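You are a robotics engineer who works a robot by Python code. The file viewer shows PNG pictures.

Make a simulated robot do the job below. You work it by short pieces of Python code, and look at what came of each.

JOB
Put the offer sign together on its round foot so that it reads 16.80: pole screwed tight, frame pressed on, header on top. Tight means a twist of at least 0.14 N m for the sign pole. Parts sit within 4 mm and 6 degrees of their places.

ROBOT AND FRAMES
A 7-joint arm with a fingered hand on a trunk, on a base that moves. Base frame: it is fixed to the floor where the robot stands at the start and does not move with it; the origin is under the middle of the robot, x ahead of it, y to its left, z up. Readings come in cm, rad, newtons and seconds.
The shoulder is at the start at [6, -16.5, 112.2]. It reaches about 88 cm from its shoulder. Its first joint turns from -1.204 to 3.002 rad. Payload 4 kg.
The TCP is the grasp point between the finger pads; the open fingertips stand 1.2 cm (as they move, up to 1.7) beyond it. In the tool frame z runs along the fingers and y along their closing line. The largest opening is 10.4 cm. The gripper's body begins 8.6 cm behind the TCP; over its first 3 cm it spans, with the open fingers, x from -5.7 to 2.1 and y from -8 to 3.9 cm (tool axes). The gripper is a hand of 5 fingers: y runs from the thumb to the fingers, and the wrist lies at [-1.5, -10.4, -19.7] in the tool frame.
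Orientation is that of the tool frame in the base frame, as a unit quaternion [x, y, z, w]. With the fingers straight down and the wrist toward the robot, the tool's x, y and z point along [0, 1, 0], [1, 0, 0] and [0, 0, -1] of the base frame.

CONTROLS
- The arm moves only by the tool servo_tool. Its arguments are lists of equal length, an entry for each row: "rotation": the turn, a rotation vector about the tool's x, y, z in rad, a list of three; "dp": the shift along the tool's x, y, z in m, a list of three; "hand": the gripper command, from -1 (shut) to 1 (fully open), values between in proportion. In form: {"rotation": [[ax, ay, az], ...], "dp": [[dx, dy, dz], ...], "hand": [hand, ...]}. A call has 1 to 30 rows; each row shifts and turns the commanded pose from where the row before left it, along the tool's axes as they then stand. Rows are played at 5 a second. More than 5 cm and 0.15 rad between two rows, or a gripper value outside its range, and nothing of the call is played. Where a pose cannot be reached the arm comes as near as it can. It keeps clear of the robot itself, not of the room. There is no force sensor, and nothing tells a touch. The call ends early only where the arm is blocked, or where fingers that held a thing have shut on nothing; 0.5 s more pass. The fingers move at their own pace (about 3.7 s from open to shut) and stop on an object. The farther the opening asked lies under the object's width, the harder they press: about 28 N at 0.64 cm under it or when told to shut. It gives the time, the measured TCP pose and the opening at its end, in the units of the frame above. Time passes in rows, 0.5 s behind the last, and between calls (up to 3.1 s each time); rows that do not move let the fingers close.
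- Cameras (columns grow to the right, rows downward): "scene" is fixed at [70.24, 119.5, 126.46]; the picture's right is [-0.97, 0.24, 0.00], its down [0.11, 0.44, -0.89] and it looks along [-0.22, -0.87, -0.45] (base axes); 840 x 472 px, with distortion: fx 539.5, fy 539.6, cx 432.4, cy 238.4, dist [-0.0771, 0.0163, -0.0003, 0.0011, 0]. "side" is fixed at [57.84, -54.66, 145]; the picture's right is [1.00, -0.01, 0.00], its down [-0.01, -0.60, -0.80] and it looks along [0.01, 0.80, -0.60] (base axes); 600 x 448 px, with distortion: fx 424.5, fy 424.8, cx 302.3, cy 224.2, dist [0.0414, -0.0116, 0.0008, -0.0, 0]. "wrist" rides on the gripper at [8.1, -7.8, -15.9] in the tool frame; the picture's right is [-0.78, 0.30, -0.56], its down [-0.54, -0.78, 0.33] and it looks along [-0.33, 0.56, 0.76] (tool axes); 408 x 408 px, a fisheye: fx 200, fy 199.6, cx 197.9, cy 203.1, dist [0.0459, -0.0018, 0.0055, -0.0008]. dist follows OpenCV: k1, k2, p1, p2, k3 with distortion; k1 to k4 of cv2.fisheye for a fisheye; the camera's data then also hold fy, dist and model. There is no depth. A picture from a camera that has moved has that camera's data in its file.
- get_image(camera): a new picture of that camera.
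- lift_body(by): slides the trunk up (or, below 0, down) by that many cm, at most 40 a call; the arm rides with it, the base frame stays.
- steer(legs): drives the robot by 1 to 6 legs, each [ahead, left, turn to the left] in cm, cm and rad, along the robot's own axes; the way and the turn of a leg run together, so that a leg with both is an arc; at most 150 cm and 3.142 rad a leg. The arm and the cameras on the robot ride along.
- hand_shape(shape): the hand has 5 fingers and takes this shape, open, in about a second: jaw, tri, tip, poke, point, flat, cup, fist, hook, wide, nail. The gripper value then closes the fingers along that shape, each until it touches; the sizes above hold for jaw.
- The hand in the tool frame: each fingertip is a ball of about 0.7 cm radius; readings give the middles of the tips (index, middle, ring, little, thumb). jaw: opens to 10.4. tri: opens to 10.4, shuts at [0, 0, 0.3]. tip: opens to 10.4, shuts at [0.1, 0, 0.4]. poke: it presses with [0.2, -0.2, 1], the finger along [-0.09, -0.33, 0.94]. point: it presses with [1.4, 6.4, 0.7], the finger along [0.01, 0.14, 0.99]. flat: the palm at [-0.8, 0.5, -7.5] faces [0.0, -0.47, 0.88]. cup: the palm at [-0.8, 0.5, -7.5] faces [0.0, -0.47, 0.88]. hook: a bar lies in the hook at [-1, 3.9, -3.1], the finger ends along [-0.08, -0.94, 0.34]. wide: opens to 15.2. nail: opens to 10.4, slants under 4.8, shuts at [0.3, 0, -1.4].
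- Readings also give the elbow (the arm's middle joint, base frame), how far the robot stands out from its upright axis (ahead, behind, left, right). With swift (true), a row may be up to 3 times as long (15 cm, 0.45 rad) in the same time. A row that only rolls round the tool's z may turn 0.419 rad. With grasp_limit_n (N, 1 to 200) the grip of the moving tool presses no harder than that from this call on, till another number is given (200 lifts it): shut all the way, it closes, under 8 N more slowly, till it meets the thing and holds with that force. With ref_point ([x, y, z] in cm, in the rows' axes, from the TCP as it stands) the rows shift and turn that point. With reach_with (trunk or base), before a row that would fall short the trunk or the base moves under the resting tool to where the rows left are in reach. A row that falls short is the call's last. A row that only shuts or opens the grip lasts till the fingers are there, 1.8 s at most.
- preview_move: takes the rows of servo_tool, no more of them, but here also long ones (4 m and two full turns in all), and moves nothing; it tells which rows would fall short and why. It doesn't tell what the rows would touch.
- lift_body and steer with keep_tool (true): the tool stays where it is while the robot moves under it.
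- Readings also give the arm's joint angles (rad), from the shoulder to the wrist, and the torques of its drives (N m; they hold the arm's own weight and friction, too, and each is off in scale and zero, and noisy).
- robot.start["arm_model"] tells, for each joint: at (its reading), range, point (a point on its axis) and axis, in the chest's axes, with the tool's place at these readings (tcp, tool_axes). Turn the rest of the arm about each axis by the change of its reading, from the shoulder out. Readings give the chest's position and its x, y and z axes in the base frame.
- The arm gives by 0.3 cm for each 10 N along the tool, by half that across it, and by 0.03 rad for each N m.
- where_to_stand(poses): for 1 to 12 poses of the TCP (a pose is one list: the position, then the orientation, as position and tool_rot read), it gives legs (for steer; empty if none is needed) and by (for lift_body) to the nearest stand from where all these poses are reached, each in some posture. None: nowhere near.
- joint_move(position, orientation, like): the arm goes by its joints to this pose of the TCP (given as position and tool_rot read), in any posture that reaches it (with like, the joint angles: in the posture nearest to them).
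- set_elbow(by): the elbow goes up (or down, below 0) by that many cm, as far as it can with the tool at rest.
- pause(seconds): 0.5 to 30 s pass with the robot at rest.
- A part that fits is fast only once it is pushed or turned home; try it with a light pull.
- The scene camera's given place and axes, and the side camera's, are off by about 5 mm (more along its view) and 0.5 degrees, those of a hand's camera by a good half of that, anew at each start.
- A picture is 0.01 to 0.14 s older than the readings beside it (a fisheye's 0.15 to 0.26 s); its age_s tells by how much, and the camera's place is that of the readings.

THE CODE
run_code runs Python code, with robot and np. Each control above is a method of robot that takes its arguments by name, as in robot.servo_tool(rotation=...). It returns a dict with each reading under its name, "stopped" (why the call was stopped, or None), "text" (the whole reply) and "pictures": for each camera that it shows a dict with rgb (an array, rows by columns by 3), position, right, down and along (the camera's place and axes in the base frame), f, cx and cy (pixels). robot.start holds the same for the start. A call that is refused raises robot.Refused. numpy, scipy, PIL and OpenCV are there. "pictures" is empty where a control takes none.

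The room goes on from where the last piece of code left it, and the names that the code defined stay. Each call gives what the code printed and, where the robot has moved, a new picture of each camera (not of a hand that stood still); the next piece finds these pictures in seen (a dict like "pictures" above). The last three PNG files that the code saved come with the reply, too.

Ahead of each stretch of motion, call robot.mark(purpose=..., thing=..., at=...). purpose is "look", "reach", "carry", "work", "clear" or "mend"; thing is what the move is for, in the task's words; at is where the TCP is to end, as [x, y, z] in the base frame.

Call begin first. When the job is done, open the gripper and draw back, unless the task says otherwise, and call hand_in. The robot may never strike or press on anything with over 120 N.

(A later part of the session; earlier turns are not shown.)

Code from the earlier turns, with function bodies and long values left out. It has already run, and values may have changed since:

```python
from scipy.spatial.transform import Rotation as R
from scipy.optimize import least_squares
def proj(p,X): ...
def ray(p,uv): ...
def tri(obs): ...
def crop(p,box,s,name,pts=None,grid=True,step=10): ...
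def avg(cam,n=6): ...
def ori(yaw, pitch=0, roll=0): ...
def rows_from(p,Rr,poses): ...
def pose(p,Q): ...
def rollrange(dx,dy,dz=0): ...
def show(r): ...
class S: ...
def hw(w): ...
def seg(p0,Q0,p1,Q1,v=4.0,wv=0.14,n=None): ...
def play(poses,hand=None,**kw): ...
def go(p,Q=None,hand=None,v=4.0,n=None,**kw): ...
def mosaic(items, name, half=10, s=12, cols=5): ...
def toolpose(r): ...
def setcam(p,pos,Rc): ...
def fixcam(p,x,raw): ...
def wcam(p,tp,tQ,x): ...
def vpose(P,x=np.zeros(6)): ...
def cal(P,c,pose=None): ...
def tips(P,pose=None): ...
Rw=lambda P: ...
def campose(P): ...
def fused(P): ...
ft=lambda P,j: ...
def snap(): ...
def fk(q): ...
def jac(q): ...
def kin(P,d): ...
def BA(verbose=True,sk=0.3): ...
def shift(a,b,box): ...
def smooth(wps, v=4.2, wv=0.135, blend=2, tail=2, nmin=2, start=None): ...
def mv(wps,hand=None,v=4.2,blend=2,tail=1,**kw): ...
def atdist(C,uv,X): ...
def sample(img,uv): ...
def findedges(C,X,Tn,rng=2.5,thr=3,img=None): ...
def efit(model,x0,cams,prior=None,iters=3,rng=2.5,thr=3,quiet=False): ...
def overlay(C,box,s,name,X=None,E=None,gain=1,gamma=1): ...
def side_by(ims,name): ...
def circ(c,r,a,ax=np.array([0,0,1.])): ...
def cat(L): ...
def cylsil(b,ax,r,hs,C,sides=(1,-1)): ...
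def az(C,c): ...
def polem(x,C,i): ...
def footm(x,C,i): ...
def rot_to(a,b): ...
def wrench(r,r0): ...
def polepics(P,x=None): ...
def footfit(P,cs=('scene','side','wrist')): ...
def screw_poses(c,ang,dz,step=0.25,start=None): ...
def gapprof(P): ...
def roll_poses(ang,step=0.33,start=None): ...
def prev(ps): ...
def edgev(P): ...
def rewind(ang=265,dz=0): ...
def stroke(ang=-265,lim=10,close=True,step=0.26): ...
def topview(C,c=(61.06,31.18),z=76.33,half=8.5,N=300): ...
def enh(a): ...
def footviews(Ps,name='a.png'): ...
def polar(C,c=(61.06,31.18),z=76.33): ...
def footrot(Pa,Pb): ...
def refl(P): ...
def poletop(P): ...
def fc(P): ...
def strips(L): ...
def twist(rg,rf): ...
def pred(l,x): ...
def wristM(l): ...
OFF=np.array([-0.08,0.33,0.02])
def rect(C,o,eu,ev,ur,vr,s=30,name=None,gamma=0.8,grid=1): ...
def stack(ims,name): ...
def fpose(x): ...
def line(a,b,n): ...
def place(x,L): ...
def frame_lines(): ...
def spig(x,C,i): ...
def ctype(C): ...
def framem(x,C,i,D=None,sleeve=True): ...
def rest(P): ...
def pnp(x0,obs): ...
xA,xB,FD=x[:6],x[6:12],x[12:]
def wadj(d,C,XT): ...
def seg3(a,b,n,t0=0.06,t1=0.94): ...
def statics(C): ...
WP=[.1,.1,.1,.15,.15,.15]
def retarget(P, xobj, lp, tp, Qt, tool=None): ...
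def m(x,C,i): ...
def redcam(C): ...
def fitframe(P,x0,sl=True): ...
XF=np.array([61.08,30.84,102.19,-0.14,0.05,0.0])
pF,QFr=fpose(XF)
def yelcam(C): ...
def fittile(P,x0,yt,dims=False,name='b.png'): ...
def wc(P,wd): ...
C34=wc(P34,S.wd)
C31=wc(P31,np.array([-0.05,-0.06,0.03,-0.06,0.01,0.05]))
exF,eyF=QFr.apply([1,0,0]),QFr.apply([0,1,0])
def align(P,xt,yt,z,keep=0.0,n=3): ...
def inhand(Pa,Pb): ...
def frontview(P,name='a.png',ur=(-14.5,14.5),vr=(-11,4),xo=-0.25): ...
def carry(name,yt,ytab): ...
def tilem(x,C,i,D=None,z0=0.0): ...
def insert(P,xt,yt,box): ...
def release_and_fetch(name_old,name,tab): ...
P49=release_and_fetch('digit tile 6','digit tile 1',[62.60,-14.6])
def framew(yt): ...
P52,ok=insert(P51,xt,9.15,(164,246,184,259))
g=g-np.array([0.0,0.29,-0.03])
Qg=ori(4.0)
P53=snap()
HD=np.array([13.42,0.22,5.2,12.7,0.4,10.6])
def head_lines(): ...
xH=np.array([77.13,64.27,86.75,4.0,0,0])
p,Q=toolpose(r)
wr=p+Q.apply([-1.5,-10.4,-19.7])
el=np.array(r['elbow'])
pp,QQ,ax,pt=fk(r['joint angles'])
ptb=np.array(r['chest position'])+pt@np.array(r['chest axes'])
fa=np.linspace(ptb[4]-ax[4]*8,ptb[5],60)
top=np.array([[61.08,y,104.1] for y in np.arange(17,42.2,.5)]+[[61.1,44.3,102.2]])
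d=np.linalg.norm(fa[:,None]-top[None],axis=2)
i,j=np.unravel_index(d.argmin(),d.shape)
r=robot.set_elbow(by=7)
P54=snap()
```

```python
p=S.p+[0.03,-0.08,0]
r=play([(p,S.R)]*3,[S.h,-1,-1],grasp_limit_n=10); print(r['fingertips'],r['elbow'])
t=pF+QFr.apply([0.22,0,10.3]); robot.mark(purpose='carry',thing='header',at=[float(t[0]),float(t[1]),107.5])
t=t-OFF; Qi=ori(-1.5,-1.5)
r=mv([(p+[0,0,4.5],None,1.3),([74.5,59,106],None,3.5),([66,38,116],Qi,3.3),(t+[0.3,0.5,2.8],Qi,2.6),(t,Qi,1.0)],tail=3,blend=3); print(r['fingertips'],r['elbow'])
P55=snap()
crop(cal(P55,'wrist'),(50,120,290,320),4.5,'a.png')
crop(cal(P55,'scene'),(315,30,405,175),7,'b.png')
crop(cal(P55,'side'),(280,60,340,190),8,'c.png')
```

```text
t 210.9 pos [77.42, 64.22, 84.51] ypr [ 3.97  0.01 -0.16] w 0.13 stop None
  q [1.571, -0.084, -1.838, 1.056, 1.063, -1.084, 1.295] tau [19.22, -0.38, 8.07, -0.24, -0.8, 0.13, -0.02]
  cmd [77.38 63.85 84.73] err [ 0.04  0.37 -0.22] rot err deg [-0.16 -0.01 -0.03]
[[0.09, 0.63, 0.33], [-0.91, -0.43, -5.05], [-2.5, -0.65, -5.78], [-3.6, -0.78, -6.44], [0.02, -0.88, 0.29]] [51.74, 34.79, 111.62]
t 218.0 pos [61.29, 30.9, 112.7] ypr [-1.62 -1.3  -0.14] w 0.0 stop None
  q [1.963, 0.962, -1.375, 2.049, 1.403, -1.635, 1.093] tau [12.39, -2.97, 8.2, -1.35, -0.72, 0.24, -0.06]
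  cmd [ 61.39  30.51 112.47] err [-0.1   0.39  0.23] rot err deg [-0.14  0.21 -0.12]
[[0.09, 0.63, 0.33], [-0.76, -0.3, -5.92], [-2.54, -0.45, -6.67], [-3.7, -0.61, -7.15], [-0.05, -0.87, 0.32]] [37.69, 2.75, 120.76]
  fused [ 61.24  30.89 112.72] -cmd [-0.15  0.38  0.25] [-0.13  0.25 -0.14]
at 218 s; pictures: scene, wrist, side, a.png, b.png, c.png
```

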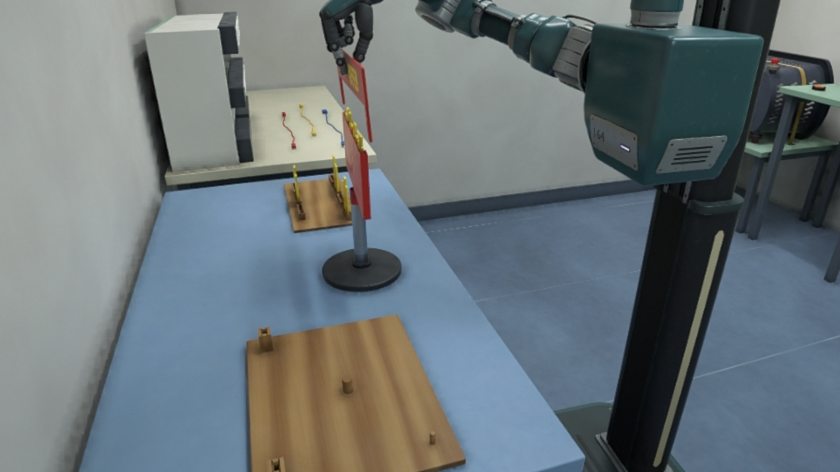

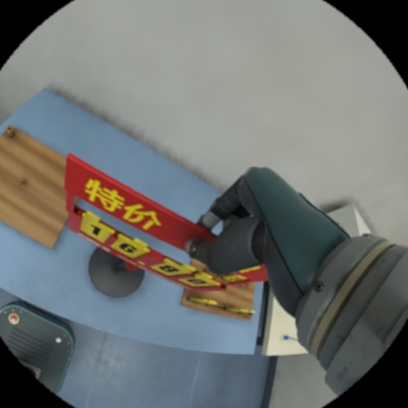

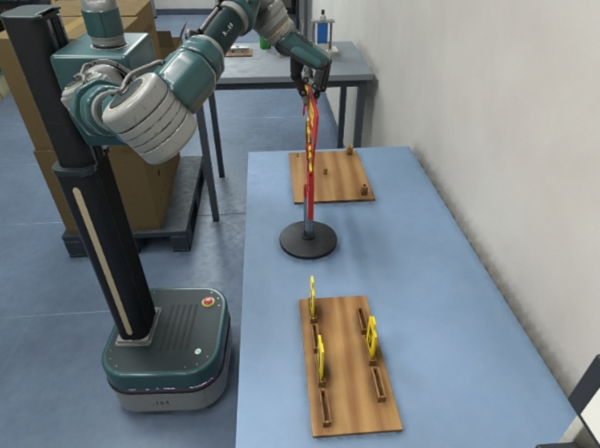

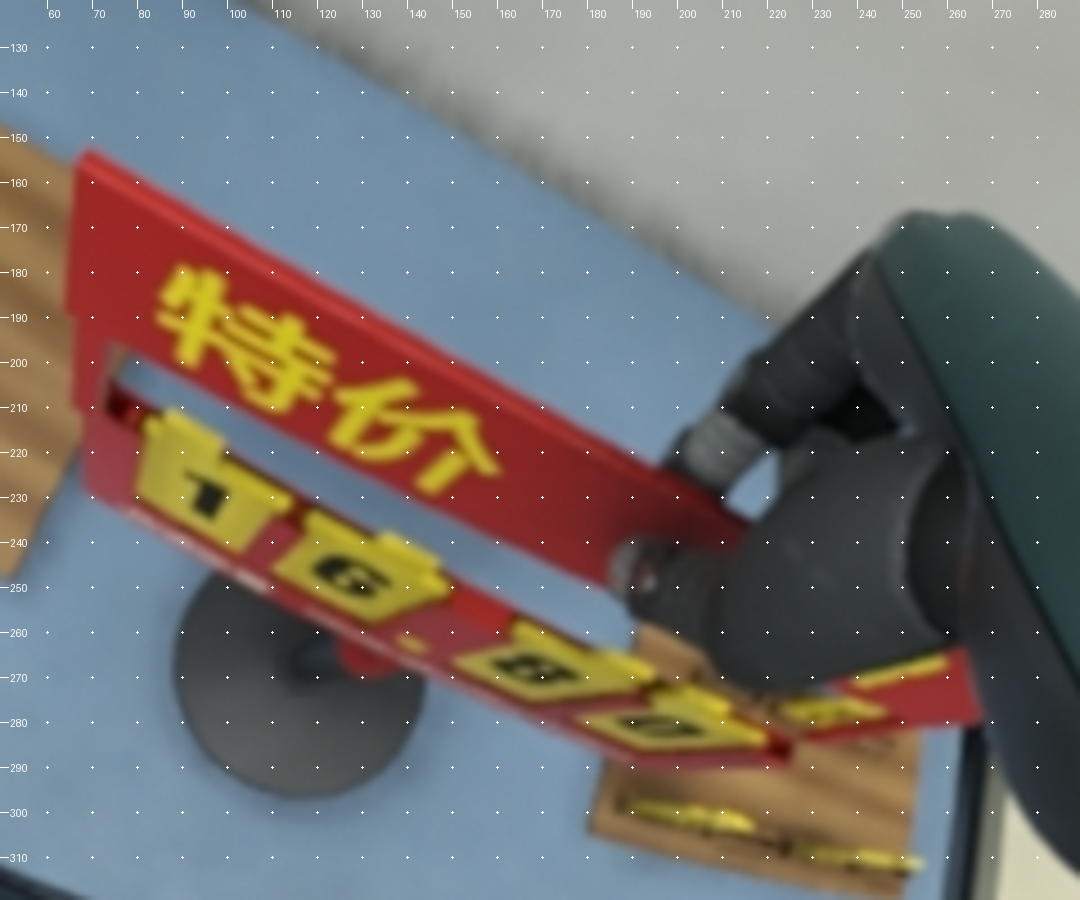

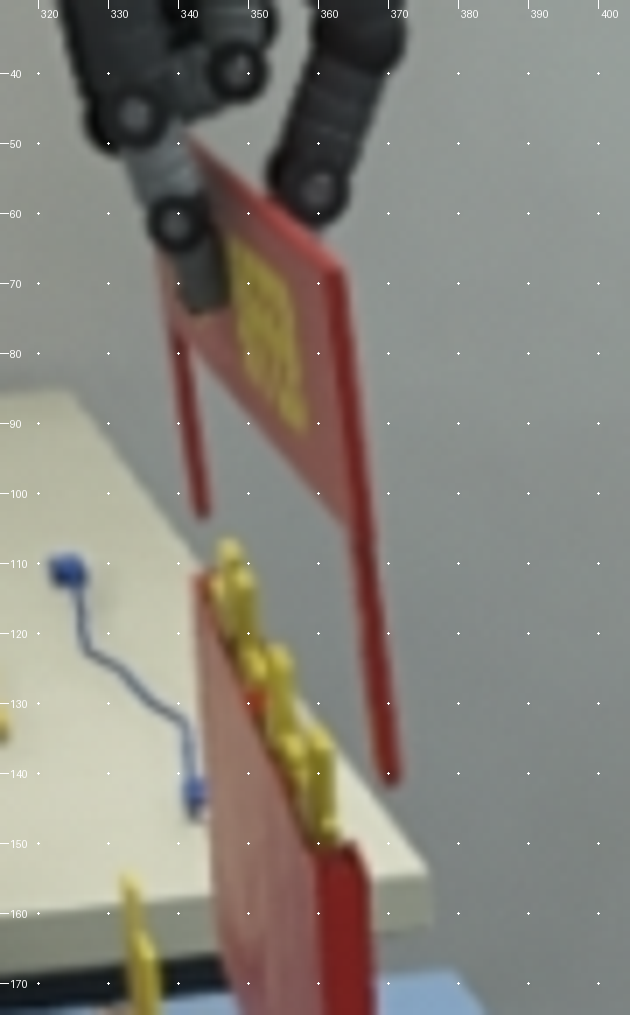

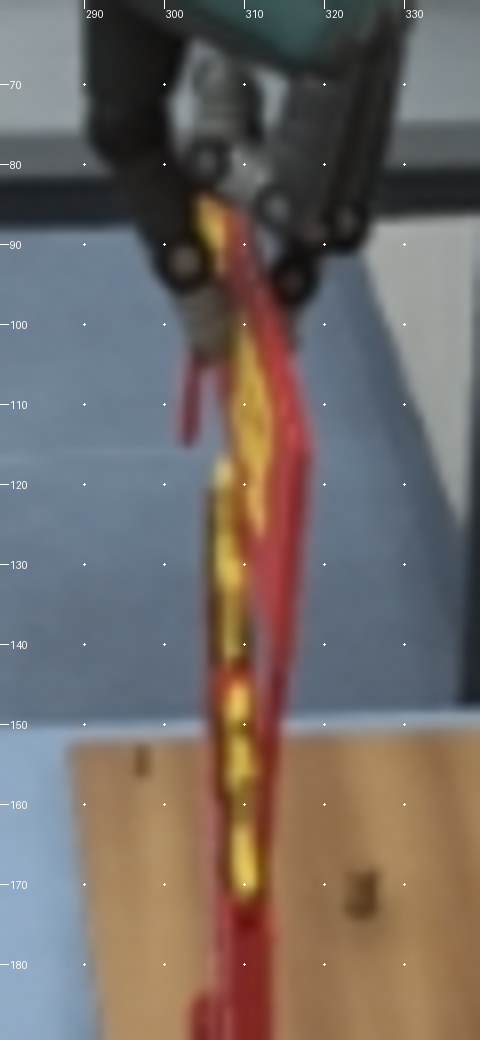

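```python
HD=np.array([13.3,0.22,5.15,12.65,0.38,10.7])
def headm(x,C,i,D=None,low=0.0):
    W,T_,H,ly,lw,L_=HD if D is None else D; t=ctype(C)
    vl=lambda xx,y,a,b,n:line([xx,y,a],[xx,y,b],n)
    if t=='sc':
        L=[vl(-T_,ly+lw,-H-.5,-L_+.5+low,12),vl(T_,ly-lw,-H-.7,-L_+2.3+low,7),vl(-T_,-ly+lw,-H-1.2,-L_+2.3+low,6),vl(T_,-ly-lw,-H-.5,-L_+.8+low,10),vl(-T_,W,-.5,-H+.3,10),line([T_,-8,-H],[T_,10,-H],16),line([-T_,5,0],[-T_,W-1.5,0],5)]
        if S.legends: L+=[line([-.04,ly+lw,-L_],[.04,ly+lw,-L_],3),line([-.04,-ly+lw,-L_],[.04,-ly+lw,-L_],3)]
    elif t=='sd': L=[vl(T_,-W,-.5,-H+.3,10)]
    else:
        L=[line([T_,2.5,0],[T_,W-.4,0],22),vl(-T_,W,-.4,-H+.5,12),line([-T_,1.8,-H],[-T_,ly-lw-.7,-H],18),vl(-T_,ly+lw,-H-.8,-H-3,6),vl(-T_,-W,-2.6,-H+.4,8)]
    return place(x,L)
def framew2():
    W,T_,H=FD[:3]; return place(XF,[line([-T_,W,-3],[-T_,W,-H+1.5],10),line([-T_,-W,-1],[-T_,-W,-H+1],12),line([-T_,-W+.5,-H],[-T_,W-.5,-H],30)])
def legs(x):
    p,Q=fpose(x); return np.array([QFr.inv().apply(p+Q.apply([0,s*HD[3],-HD[5]])-pF)-[0,s*HD[3],0] for s in(1,-1)])
def fithead(P,x0,dims=False,coarse=True,low=0.0):
    cs=[cal(P,c) for c in('scene','side','wrist')]; x0=np.array(x0[:6],float); x=x0.copy()
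    wd=efit(lambda d,C,i:wadj(d,C,cat([framew2(),statics(C)])),np.zeros(6),cs[2:],prior=WP,quiet=True)
    if coarse:
        rc=[redcam(C) for C in cs]
        for rng in (12,8,5,3):
            E=[findedges(C,*headm(x,C,i,low=low),rng=rng if i==2 else 2,thr=15) for i,C in enumerate(rc)]
            def rs(x):
                p,Q=fpose(x); p0,Q0=fpose(x0)
                return np.concatenate([(((proj(C,headm(x,C,i,low=low)[0])-E[i][0])*E[i][1]).sum(1))[E[i][2]] for i,C in enumerate(rc) if i==2]+[(p+Q.apply([0,0,-2.4])-p0-Q0.apply([0,0,-2.4]))/0.03,(x-x0)[3:]/3])
            x=least_squares(rs,x,loss='soft_l1').x
        print('coarse',x)
    def mm(x,C,i):
        XT=headm(x[:6],C,i,x[12:18] if dims else None,low=low)
        return wadj(x[6:12],C,cat([XT,framew2(),statics(C)])) if ctype(C)=='w' else XT
    x=efit(mm,np.r_[x,wd,HD if dims else []],cs,prior=[9]*6+WP+([.3,.05,.3,.3,.05,1] if dims else []),rng=1.7); S.wd=x[6:12]
    print('legs (+y,-y)',legs(x).round(2).tolist(),'rot',(QFr.inv()*fpose(x)[1]).as_euler('ZYX',degrees=True))
    side_by([overlay(C,b,s,None,mm(x,C,i)[0],S.E[i],gamma=0.8) for i,(C,b,s) in enumerate(zip(cs,[(332,55,380,170),(297,90,324,190),(55,140,275,305)],[7,8,3.4]))],'b.png')
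    return x
cs=[cal(P55,c) for c in('scene','side','wrist')]; W,T_,H,ly,lw,L_=HD
xh=pnp([61.1,30.8,114.6,4,3,0],[(cs[0],(0,ly+lw,-L_),(370.6,141.6)),(cs[0],(0,-ly+lw,-L_),(343.5,103.8)),(cs[0],(0,W,0),(362.5,68)),(cs[1],(0,-W,0),(317,116.5)),(cs[1],(0,ly-lw,-L_),(302.8,115.3)),(cs[2],(T_,W,0),(69.3,152.3)),(cs[2],(-T_,W,-H),(63.8,189))])
S.legends=True
x=fithead(P55,xh,dims=True,coarse=False); HD=x[12:18].copy()
xh=fithead(P55,x,coarse=False)
# frame check in the fixed cameras
efit(lambda x,C,i:framem(np.r_[x[0],XF[1:3],x[1],XF[4:]],C,i,sleeve=False),XF[[0,3]],cs[:2])
```

```text
pnp [ 61.32  31.2  114.63   3.01   3.83  -0.06] [ 0.4  0.7  0.6  0.7  0.4 -0.7  0.5 -1.1  0.4  0.3  0.4  0.6 -0.  -0.7]
fit [ 61.32  30.95 114.62   2.87   3.63  -0.1   -0.02  -0.02  -0.06   0.04
  -0.07   0.    13.58   0.17   5.5   12.89   0.38  10.61] sig [0.03 0.11 0.06 0.08 0.29 0.16 0.04 0.05 0.08 0.1  0.08 0.07 0.11 0.02
 0.08 0.1  0.05 0.07] n [71, 10, 150] med 0.1
legs (+y,-y) [[-1.11, 0.04, 1.73], [0.23, 0.08, 1.78]] rot [ 3.01  3.59 -0.1 ]
fit [ 61.32  30.95 114.62   2.87   3.63  -0.1   -0.02  -0.02  -0.06   0.04
  -0.07   0.01] sig [0.03 0.05 0.03 0.07 0.22 0.15 0.03 0.05 0.08 0.1  0.07 0.07] n [71, 10, 150] med 0.1
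legs (+y,-y) [[-1.11, 0.04, 1.82], [0.24, 0.08, 1.87]] rot [ 3.01  3.58 -0.1 ]
fit [61.09 -0.13] sig [0.02 0.07] n [46, 23] med 0.08
at 218 s; pictures: b.png
```

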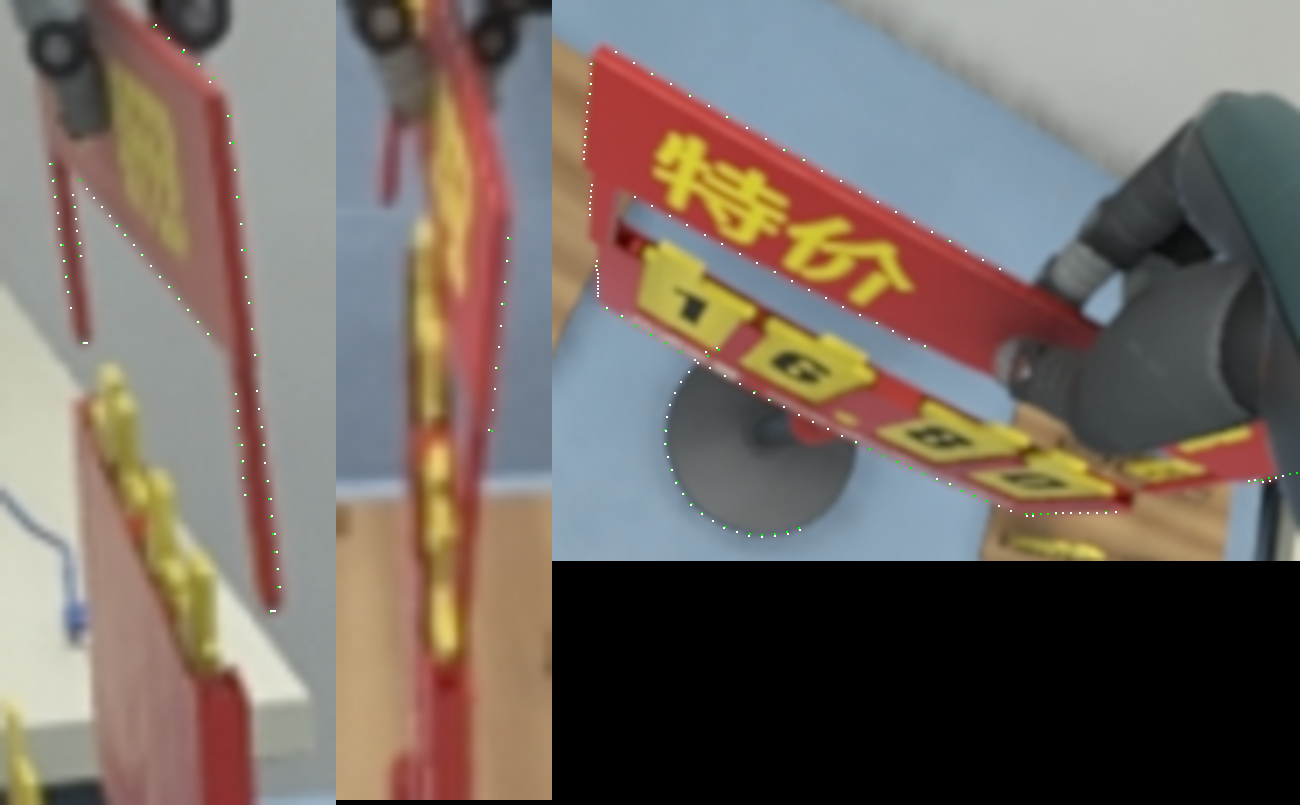

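```python
_h=headm
def headm(x,C,i,D=None,low=0.0):
    if ctype(C)!='w': return _h(x,C,i,D,low)
    W,T_,H,ly,lw,L_=HD if D is None else D; vl=lambda xx,y,a,b,n:line([xx,y,a],[xx,y,b],n)
    return place(x,[line([T_,2.5,0],[T_,W-.4,0],22),vl(-T_,W,-.4,-H+.5,12),line([-T_,1.8,-H],[-T_,ly-lw-.7,-H],18),vl(-T_,ly+lw,-H-.8,-H-3,6),vl(-T_,-W,-3.4,-H+.3,8),vl(-T_,-ly-lw,-H-.8,-H-2.6,6)])
HD=np.array([13.4,0.2,5.4,12.7,0.38,10.6])
x=fithead(P55,xh[:6]+[0,0.15,0,0,0,0],dims=True,coarse=False)
p,Q=fpose(x); C=wc(P55,S.wd)
side_by([rect(C,p+Q.apply([-0.2,0,0]),Q.apply([0,-1,0]),Q.apply([0,0,1]),(-15,-10),(-13,-3),s=60,gamma=0.7),rect(C34,pF,-eyF,exF,(-15,-10),(-2,2),s=60,gamma=0.6),rect(C31,pF,-eyF,exF,(-15,-10),(-2,2),s=60,gamma=0.6),rect(C34,pF,-eyF,exF,(10,15),(-2,2),s=60,gamma=0.6)],'a.png')
```

```text
fit [ 61.32  31.04 114.63   2.91   3.61  -0.13  -0.02  -0.02  -0.05   0.03
  -0.07   0.01  13.5    0.17   5.51  12.81   0.38  10.6 ] sig [0.03 0.08 0.06 0.07 0.28 0.16 0.04 0.05 0.08 0.1  0.08 0.07 0.07 0.02
 0.08 0.07 0.05 0.07] n [71, 10, 158] med 0.1
legs (+y,-y) [[-1.1, 0.12, 1.83], [0.25, 0.16, 1.89]] rot [ 3.05  3.56 -0.14]
at 218 s; pictures: b.png, a.png
```

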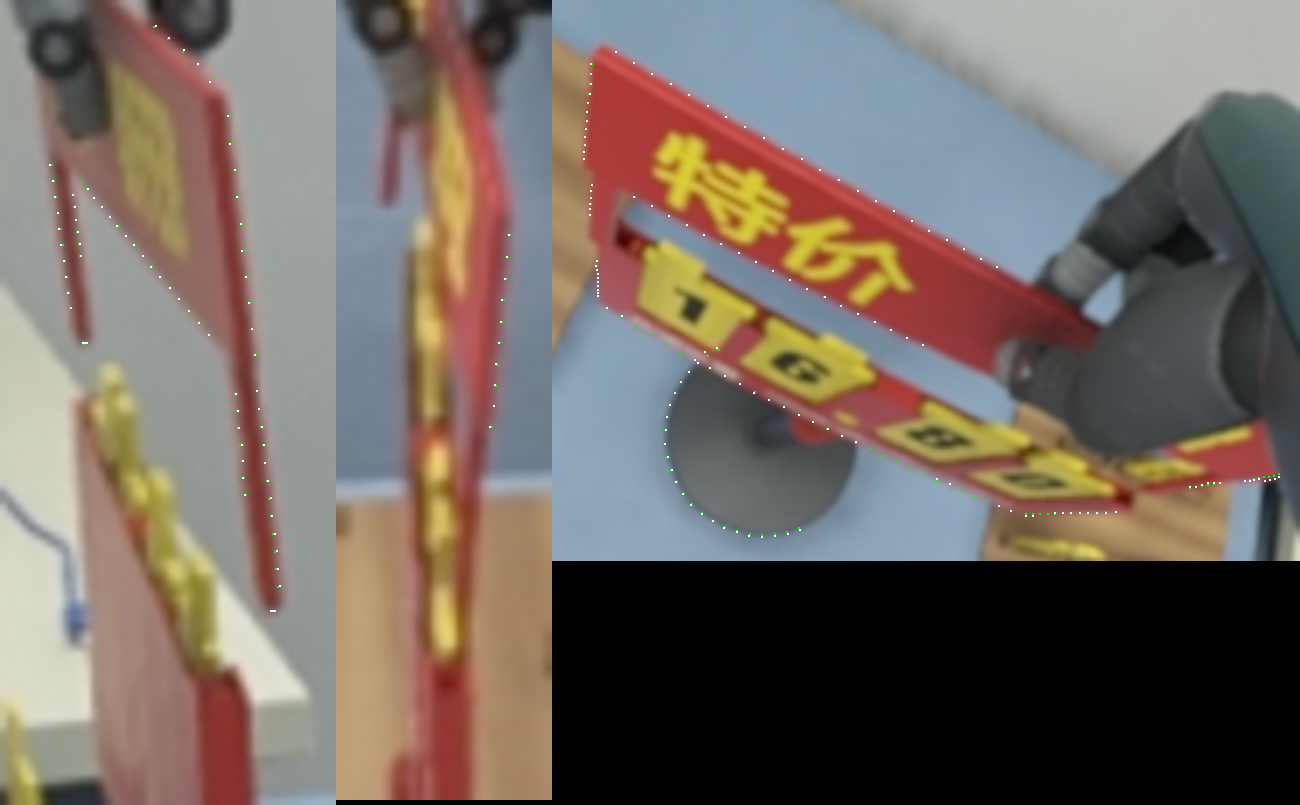

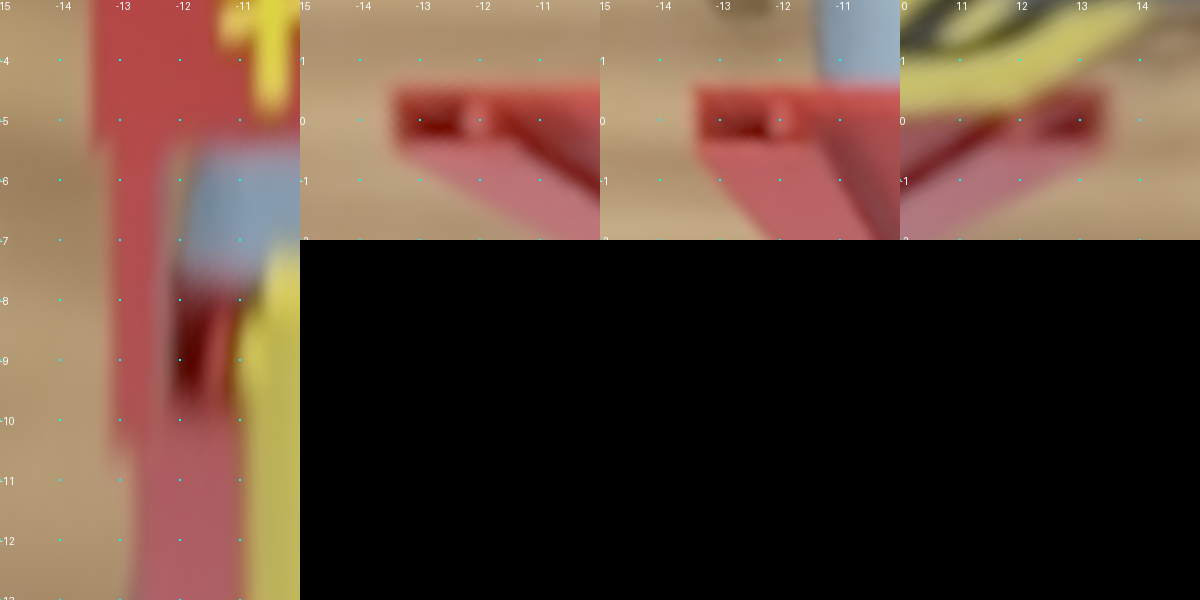

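```python
HD=x[12:18].copy(); xh=x[:6].copy(); XF[0]=61.085; pF,QFr=fpose(XF)
def halign(P,xh,z,n=3,kp=0.0):
    e=(QFr.inv()*fpose(xh)[1]).as_euler('ZYX',degrees=True)*[0,kp,0]; Qt=QFr*R.from_euler('ZYX',e,degrees=True)
    tp=pF+QFr.apply([0.0,0,z]); pc,Qc=retarget(P,xh,[0,0,-HD[5]],tp,Qt); print('shift',pc-S.p)
    return seg(S.p,S.R,pc,Qc,n=n),np.r_[tp+Qt.apply([0,0,HD[5]]),Qt.as_euler('ZYX',degrees=True)]
ps,xe=halign(P55,xh,0.45,n=4)
r=play(ps+[ps[-1]]*2); print(r['fingertips'])
P56=snap(); hb=(80,178,160,226); print(shift(P55['wrist'],P56['wrist'],hb))
xh=fithead(P56,xe)
```

```text
shift [-0.1  -0.2  -1.39]
t 219.3 pos [61.2, 30.56, 111.17] ypr [-4.65 -5.01  0.53] w 0.0 stop None
  q [1.937, 0.995, -1.389, 2.133, 1.312, -1.616, 1.189] tau [12.22, -3.69, 8.6, -1.9, -0.78, 0.18, -0.02]
  cmd [ 61.28  30.31 111.08] err [-0.08  0.25  0.09] rot err deg [ 0.12  0.02 -0.06]
[[0.09, 0.63, 0.33], [-0.76, -0.3, -5.92], [-2.54, -0.45, -6.67], [-3.7, -0.61, -7.15], [-0.05, -0.87, 0.32]]
  fused [ 61.18  30.58 111.12] -cmd [-0.1   0.26  0.04] [ 0.09  0.08 -0.02]
[-0.01 -0.2 ]
coarse [ 61.1   30.83 113.23  -0.48   0.21  -0.35]
fit [ 61.09  30.75 113.1   -0.08  -0.14   0.2   -0.06   0.03  -0.    -0.
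   0.02   0.04] sig [0.03 0.05 0.04 0.07 0.22 0.19 0.03 0.05 0.07 0.1  0.08 0.07] n [66, 8, 166] med 0.11
legs (+y,-y) [[0.02, -0.06, 0.35], [0.05, -0.06, 0.26]] rot [ 0.06 -0.19  0.2 ]
at 219 s; pictures: scene, wrist, side, b.png
```

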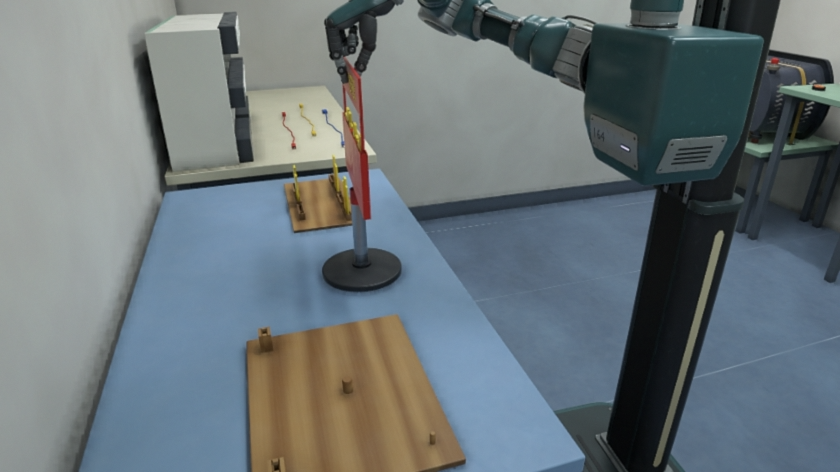

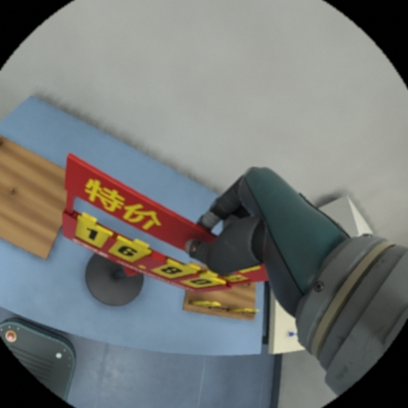

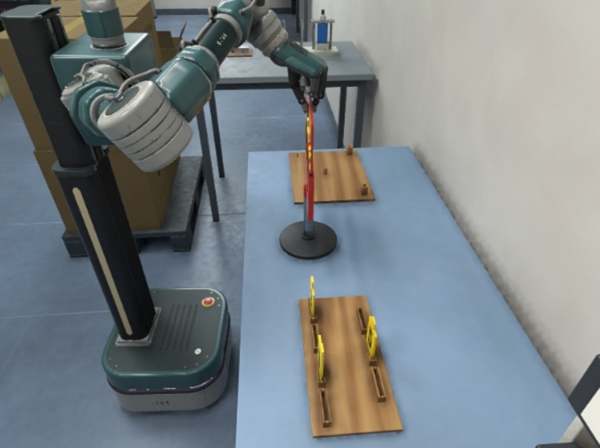

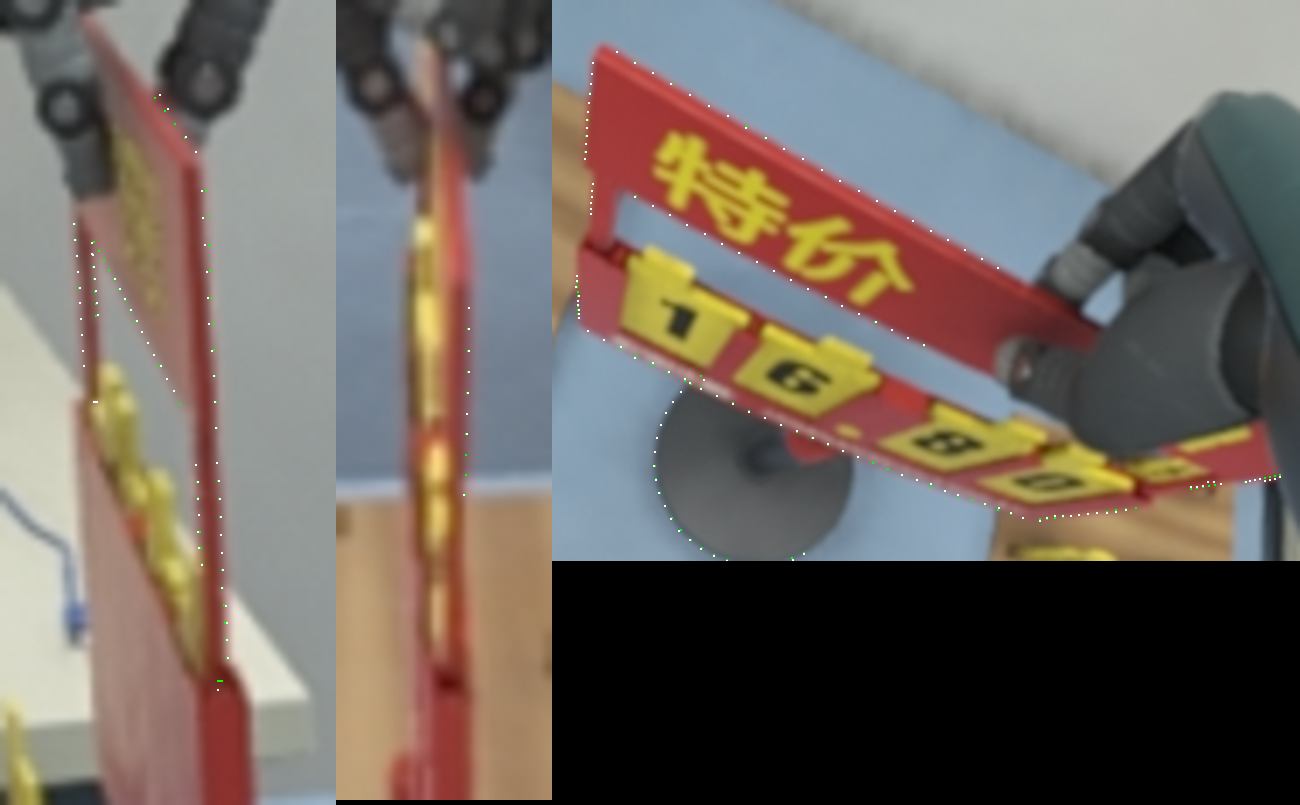

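```python
rfree=S.r; p1=S.p+[-0.02,0.04,-0.1]
ps=[(p1,S.R)]+seg(p1,S.R,p1+[0,0,-0.85],S.R,n=3)
r=play(ps+[ps[-1]]); print(r['fingertips']); wrench(r,rfree)
P57=snap(); print(shift(P56['wrist'],P57['wrist'],hb)); S.legends=False
xh=fithead(P57,xh[:6]+[0,0,-0.95,0,0,0],coarse=False,low=0.8)
```

```text
t 220.4 pos [61.06, 30.71, 110.24] ypr [-4.57 -5.01  0.52] w 0.0 stop None
  q [1.939, 1.004, -1.421, 2.15, 1.299, -1.593, 1.204] tau [11.32, -4.23, 8.17, -1.96, -0.93, 0.31, -0.01]
  cmd [ 61.26  30.35 110.13] err [-0.2   0.36  0.11] rot err deg [0.12 0.03 0.03]
[[0.09, 0.63, 0.33], [-0.76, -0.3, -5.92], [-2.54, -0.45, -6.67], [-3.7, -0.61, -7.15], [-0.05, -0.87, 0.32]]
  ext F [-1.9  -1.07  1.71] M [0.14 0.04 0.07] dtau [-0.9  -0.54 -0.43 -0.06 -0.15  0.13  0.01]
  fused [ 61.13  30.76 110.3 ] -cmd [-0.14  0.4   0.17] [0.16 0.03 0.02]
[-0.05  0.35]
fit [ 61.1   30.86 112.28  -0.07   0.03  -0.19   0.    -0.05   0.    -0.12
  -0.03  -0.07] sig [0.03 0.06 0.06 0.07 0.22 0.26 0.03 0.05 0.07 0.11 0.08 0.07] n [60, 9, 163] med 0.13
legs (+y,-y) [[-0.0, -0.02, -0.56], [0.03, -0.02, -0.47]] rot [ 0.07 -0.02 -0.19]
at 220 s; pictures: scene, wrist, side, b.png
```

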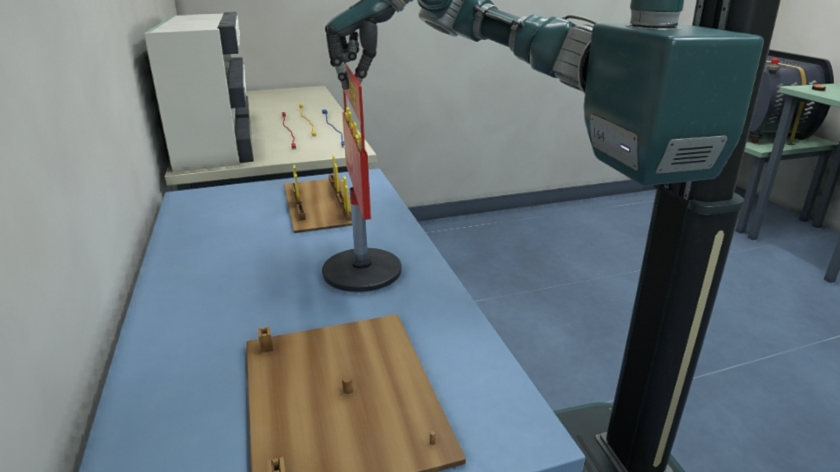

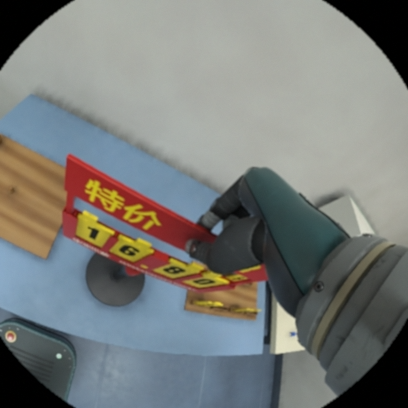

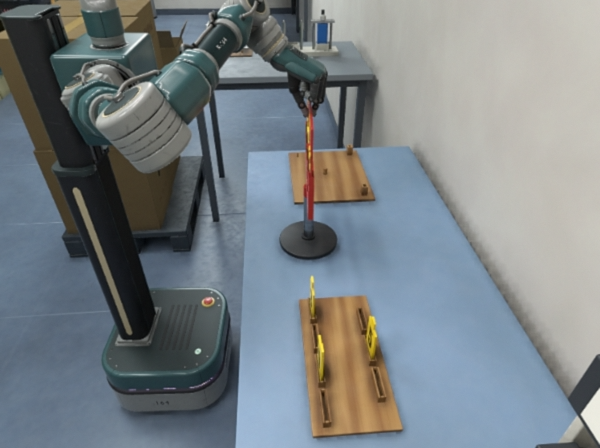

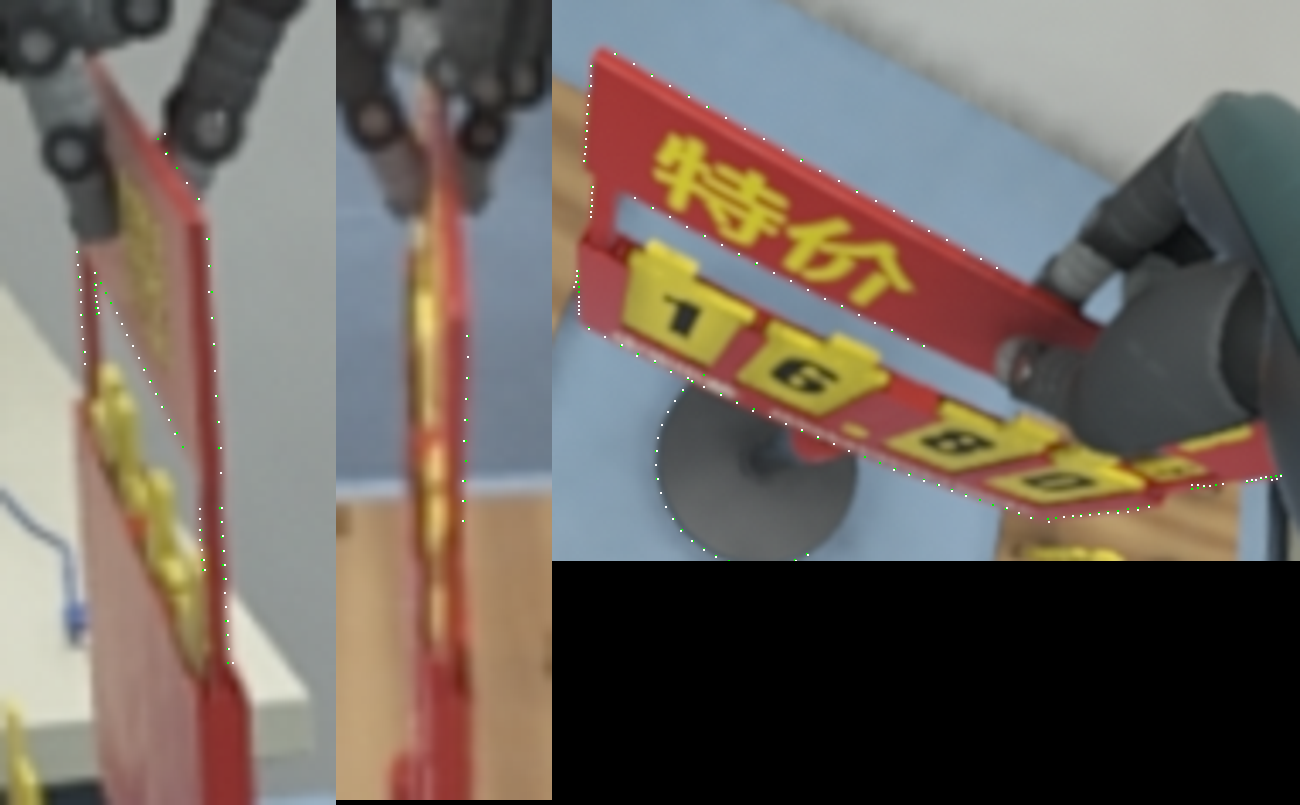

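```python
rfree=S.r; p0=S.p.copy()
ps=seg(p0,S.R,p0+[0,0,-2.0],S.R,n=4)+seg(p0+[0,0,-2.0],S.R,p0+[0,0,-2.75],S.R,n=3)
r=play(ps+[ps[-1]]*2); print(r['fingertips']); wrench(r,rfree)
P58=snap(); print(shift(P57['wrist'],P58['wrist'],hb))
def headm(x,C,i,D=None,low=0.0):
    W,T_,H,ly,lw,L_=HD; t=ctype(C); vl=lambda xx,y,a,b,n:line([xx,y,a],[xx,y,b],n)
    if t=='sc': L=[vl(-T_,ly+lw,-H-.3,-H-1.6,4),vl(T_,-ly-lw,-H-.3,-H-1.6,4),vl(-T_,W,-.5,-H+.3,10),line([-T_,5,0],[-T_,W-1.5,0],8),line([-T_,-W+1,0],[-T_,-4,0],8)]
    elif t=='sd': L=[vl(T_,-W,-.5,-H+.3,10)]
    else: L=[line([T_,2.5,0],[T_,W-.4,0],22),vl(-T_,W,-.4,-H+.5,12),line([-T_,4.6,-H],[-T_,8.5,-H],8),vl(-T_,-W,-3.4,-H+.3,8)]
    return place(x,L)
xh=fithead(P58,xh[:6]+[0,0,-2.5,0,0,0],coarse=False)
```

```text
t 222.3 pos [61.16, 30.63, 107.83] ypr [-4.65 -5.09  0.45] w 0.0 stop None
  q [1.892, 1.019, -1.438, 2.187, 1.244, -1.562, 1.23] tau [8.79, -3.16, 5.4, -0.39, 0.28, 0.16, -0.03]
  cmd [ 61.26  30.35 107.38] err [-0.1   0.28  0.45] rot err deg [ 0.04 -0.06 -0.06]
[[0.09, 0.63, 0.33], [-0.76, -0.3, -5.92], [-2.54, -0.45, -6.67], [-3.7, -0.61, -7.15], [-0.05, -0.87, 0.32]]
  ext F [2.95 1.24 7.53] M [-0.52  0.3  -0.31] dtau [-2.53  1.07 -2.77  1.57  1.21 -0.15 -0.02]
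  fused [ 61.16  30.68 107.88] -cmd [-0.1   0.32  0.5 ] [ 0.13 -0.12 -0.05]
[ 0.55 -0.64]
fit [ 61.14  30.81 109.91  -0.03  -0.29   0.16  -0.01   0.02  -0.03   0.06
  -0.02   0.07] sig [0.03 0.05 0.06 0.09 0.3  0.3  0.03 0.04 0.07 0.11 0.08 0.08] n [32, 8, 149] med 0.14
legs (+y,-y) [[0.09, -0.0, -2.85], [0.14, -0.0, -2.92]] rot [ 0.11 -0.34  0.16]
at 222 s; pictures: scene, wrist, side, b.png
```

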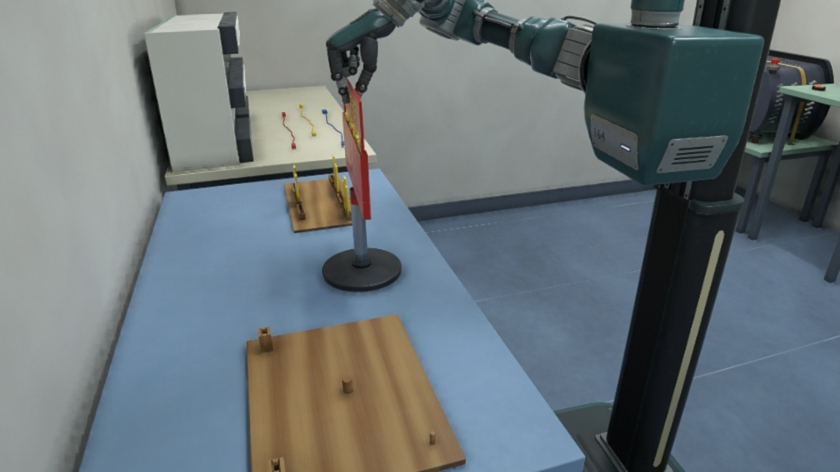

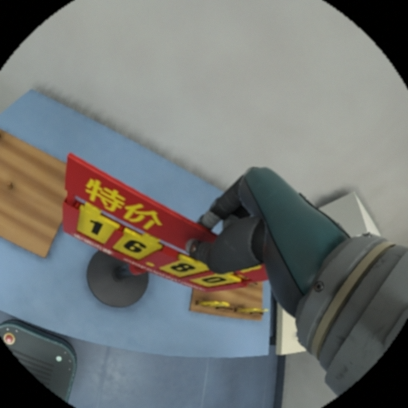

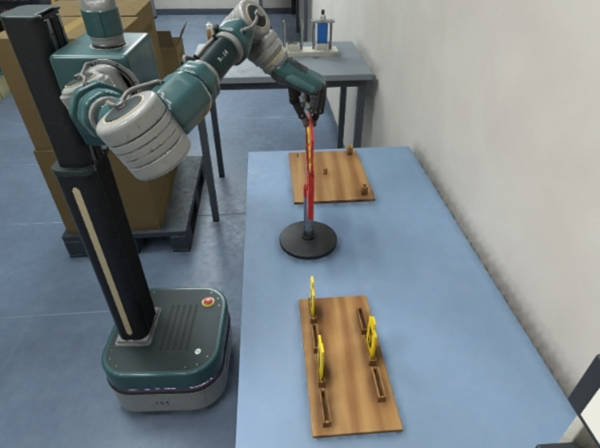

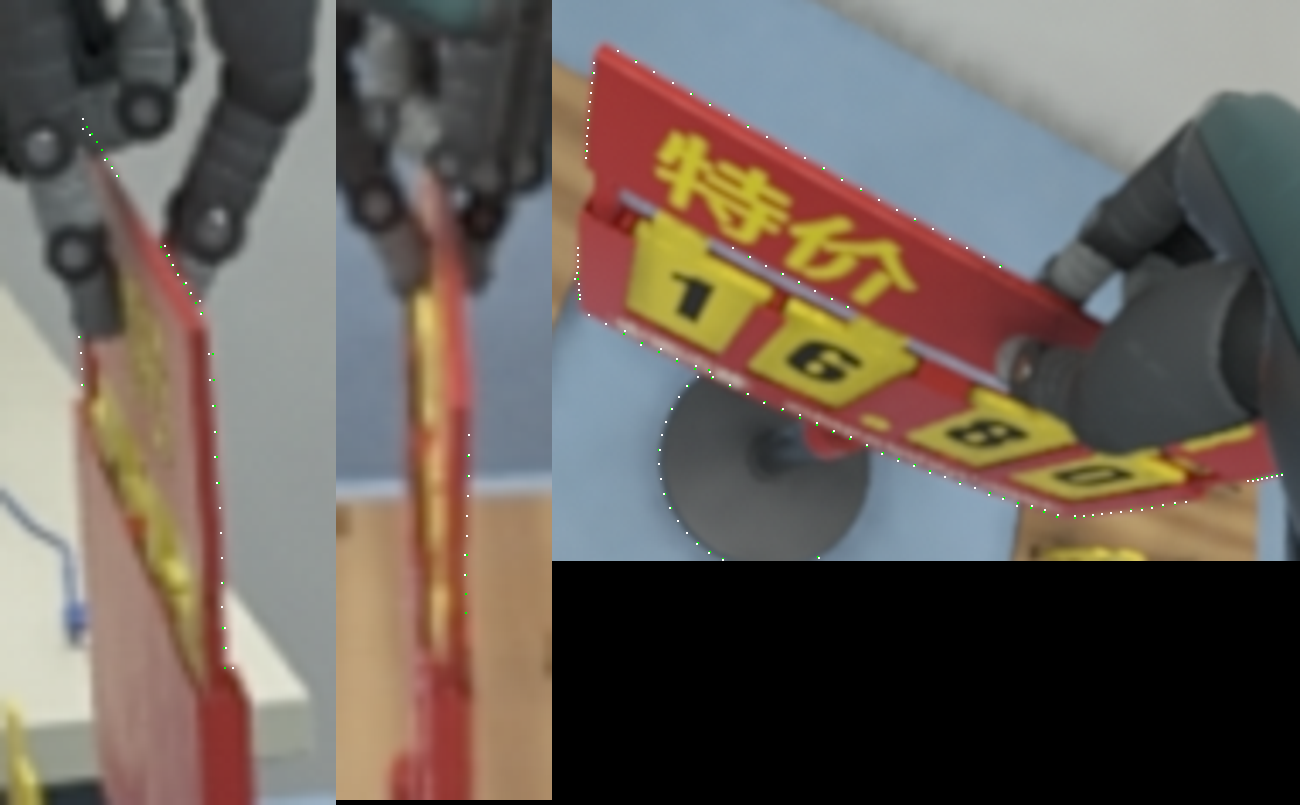

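```python
robot.mark(purpose='work',thing='header',at=[61.15,30.7,107.8])
p0=S.p.copy()
ps=[(p0,S.R)]+seg(p0,S.R,p0+[0,0,-0.4],S.R,n=2)
r=play(ps+[ps[-1]]*2,grasp_limit_n=20); print(r['fingertips']); wrench(r,rfree)
P59=snap(); print(shift(P58['wrist'],P59['wrist'],hb),shift(P58['scene'],P59['scene'],(352,92,366,112)))
xh=fithead(P59,xh[:6],coarse=False)
```

```text
t 223.4 pos [61.17, 30.69, 107.8] ypr [-4.66 -5.49  0.71] w 0.0 stop None
  q [1.887, 1.021, -1.438, 2.189, 1.236, -1.559, 1.234] tau [5.66, -4.35, 2.12, -0.11, 1.22, -0.08, -0.17]
  cmd [ 61.26  30.35 106.98] err [-0.09  0.34  0.82] rot err deg [ 0.26 -0.47 -0.05]
[[0.1, 0.49, 0.35], [-0.76, -0.3, -5.92], [-2.54, -0.45, -6.67], [-3.7, -0.61, -7.15], [-0.01, -0.6, 0.22]]
  ext F [ 0.48 -0.59 15.05] M [-0.27 -0.15 -0.26] dtau [-5.66 -0.12 -6.05  1.85  2.15 -0.39 -0.16]
  fused [ 61.19  30.74 107.8 ] -cmd [-0.07  0.39  0.82] [ 0.26 -0.47 -0.05]
[ 0.36 -0.25] [-0.38 -0.  ]
fit [ 61.2   30.82 109.97  -0.05   0.1   -0.01  -0.01  -0.03   0.     0.02
   0.     0.04] sig [0.03 0.05 0.07 0.08 0.29 0.3  0.03 0.04 0.08 0.1  0.08 0.08] n [32, 9, 148] med 0.12
legs (+y,-y) [[0.08, -0.02, -2.82], [0.12, -0.02, -2.82]] rot [ 0.09  0.05 -0.01]
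at 223 s; pictures: scene, wrist, side, b.png
```

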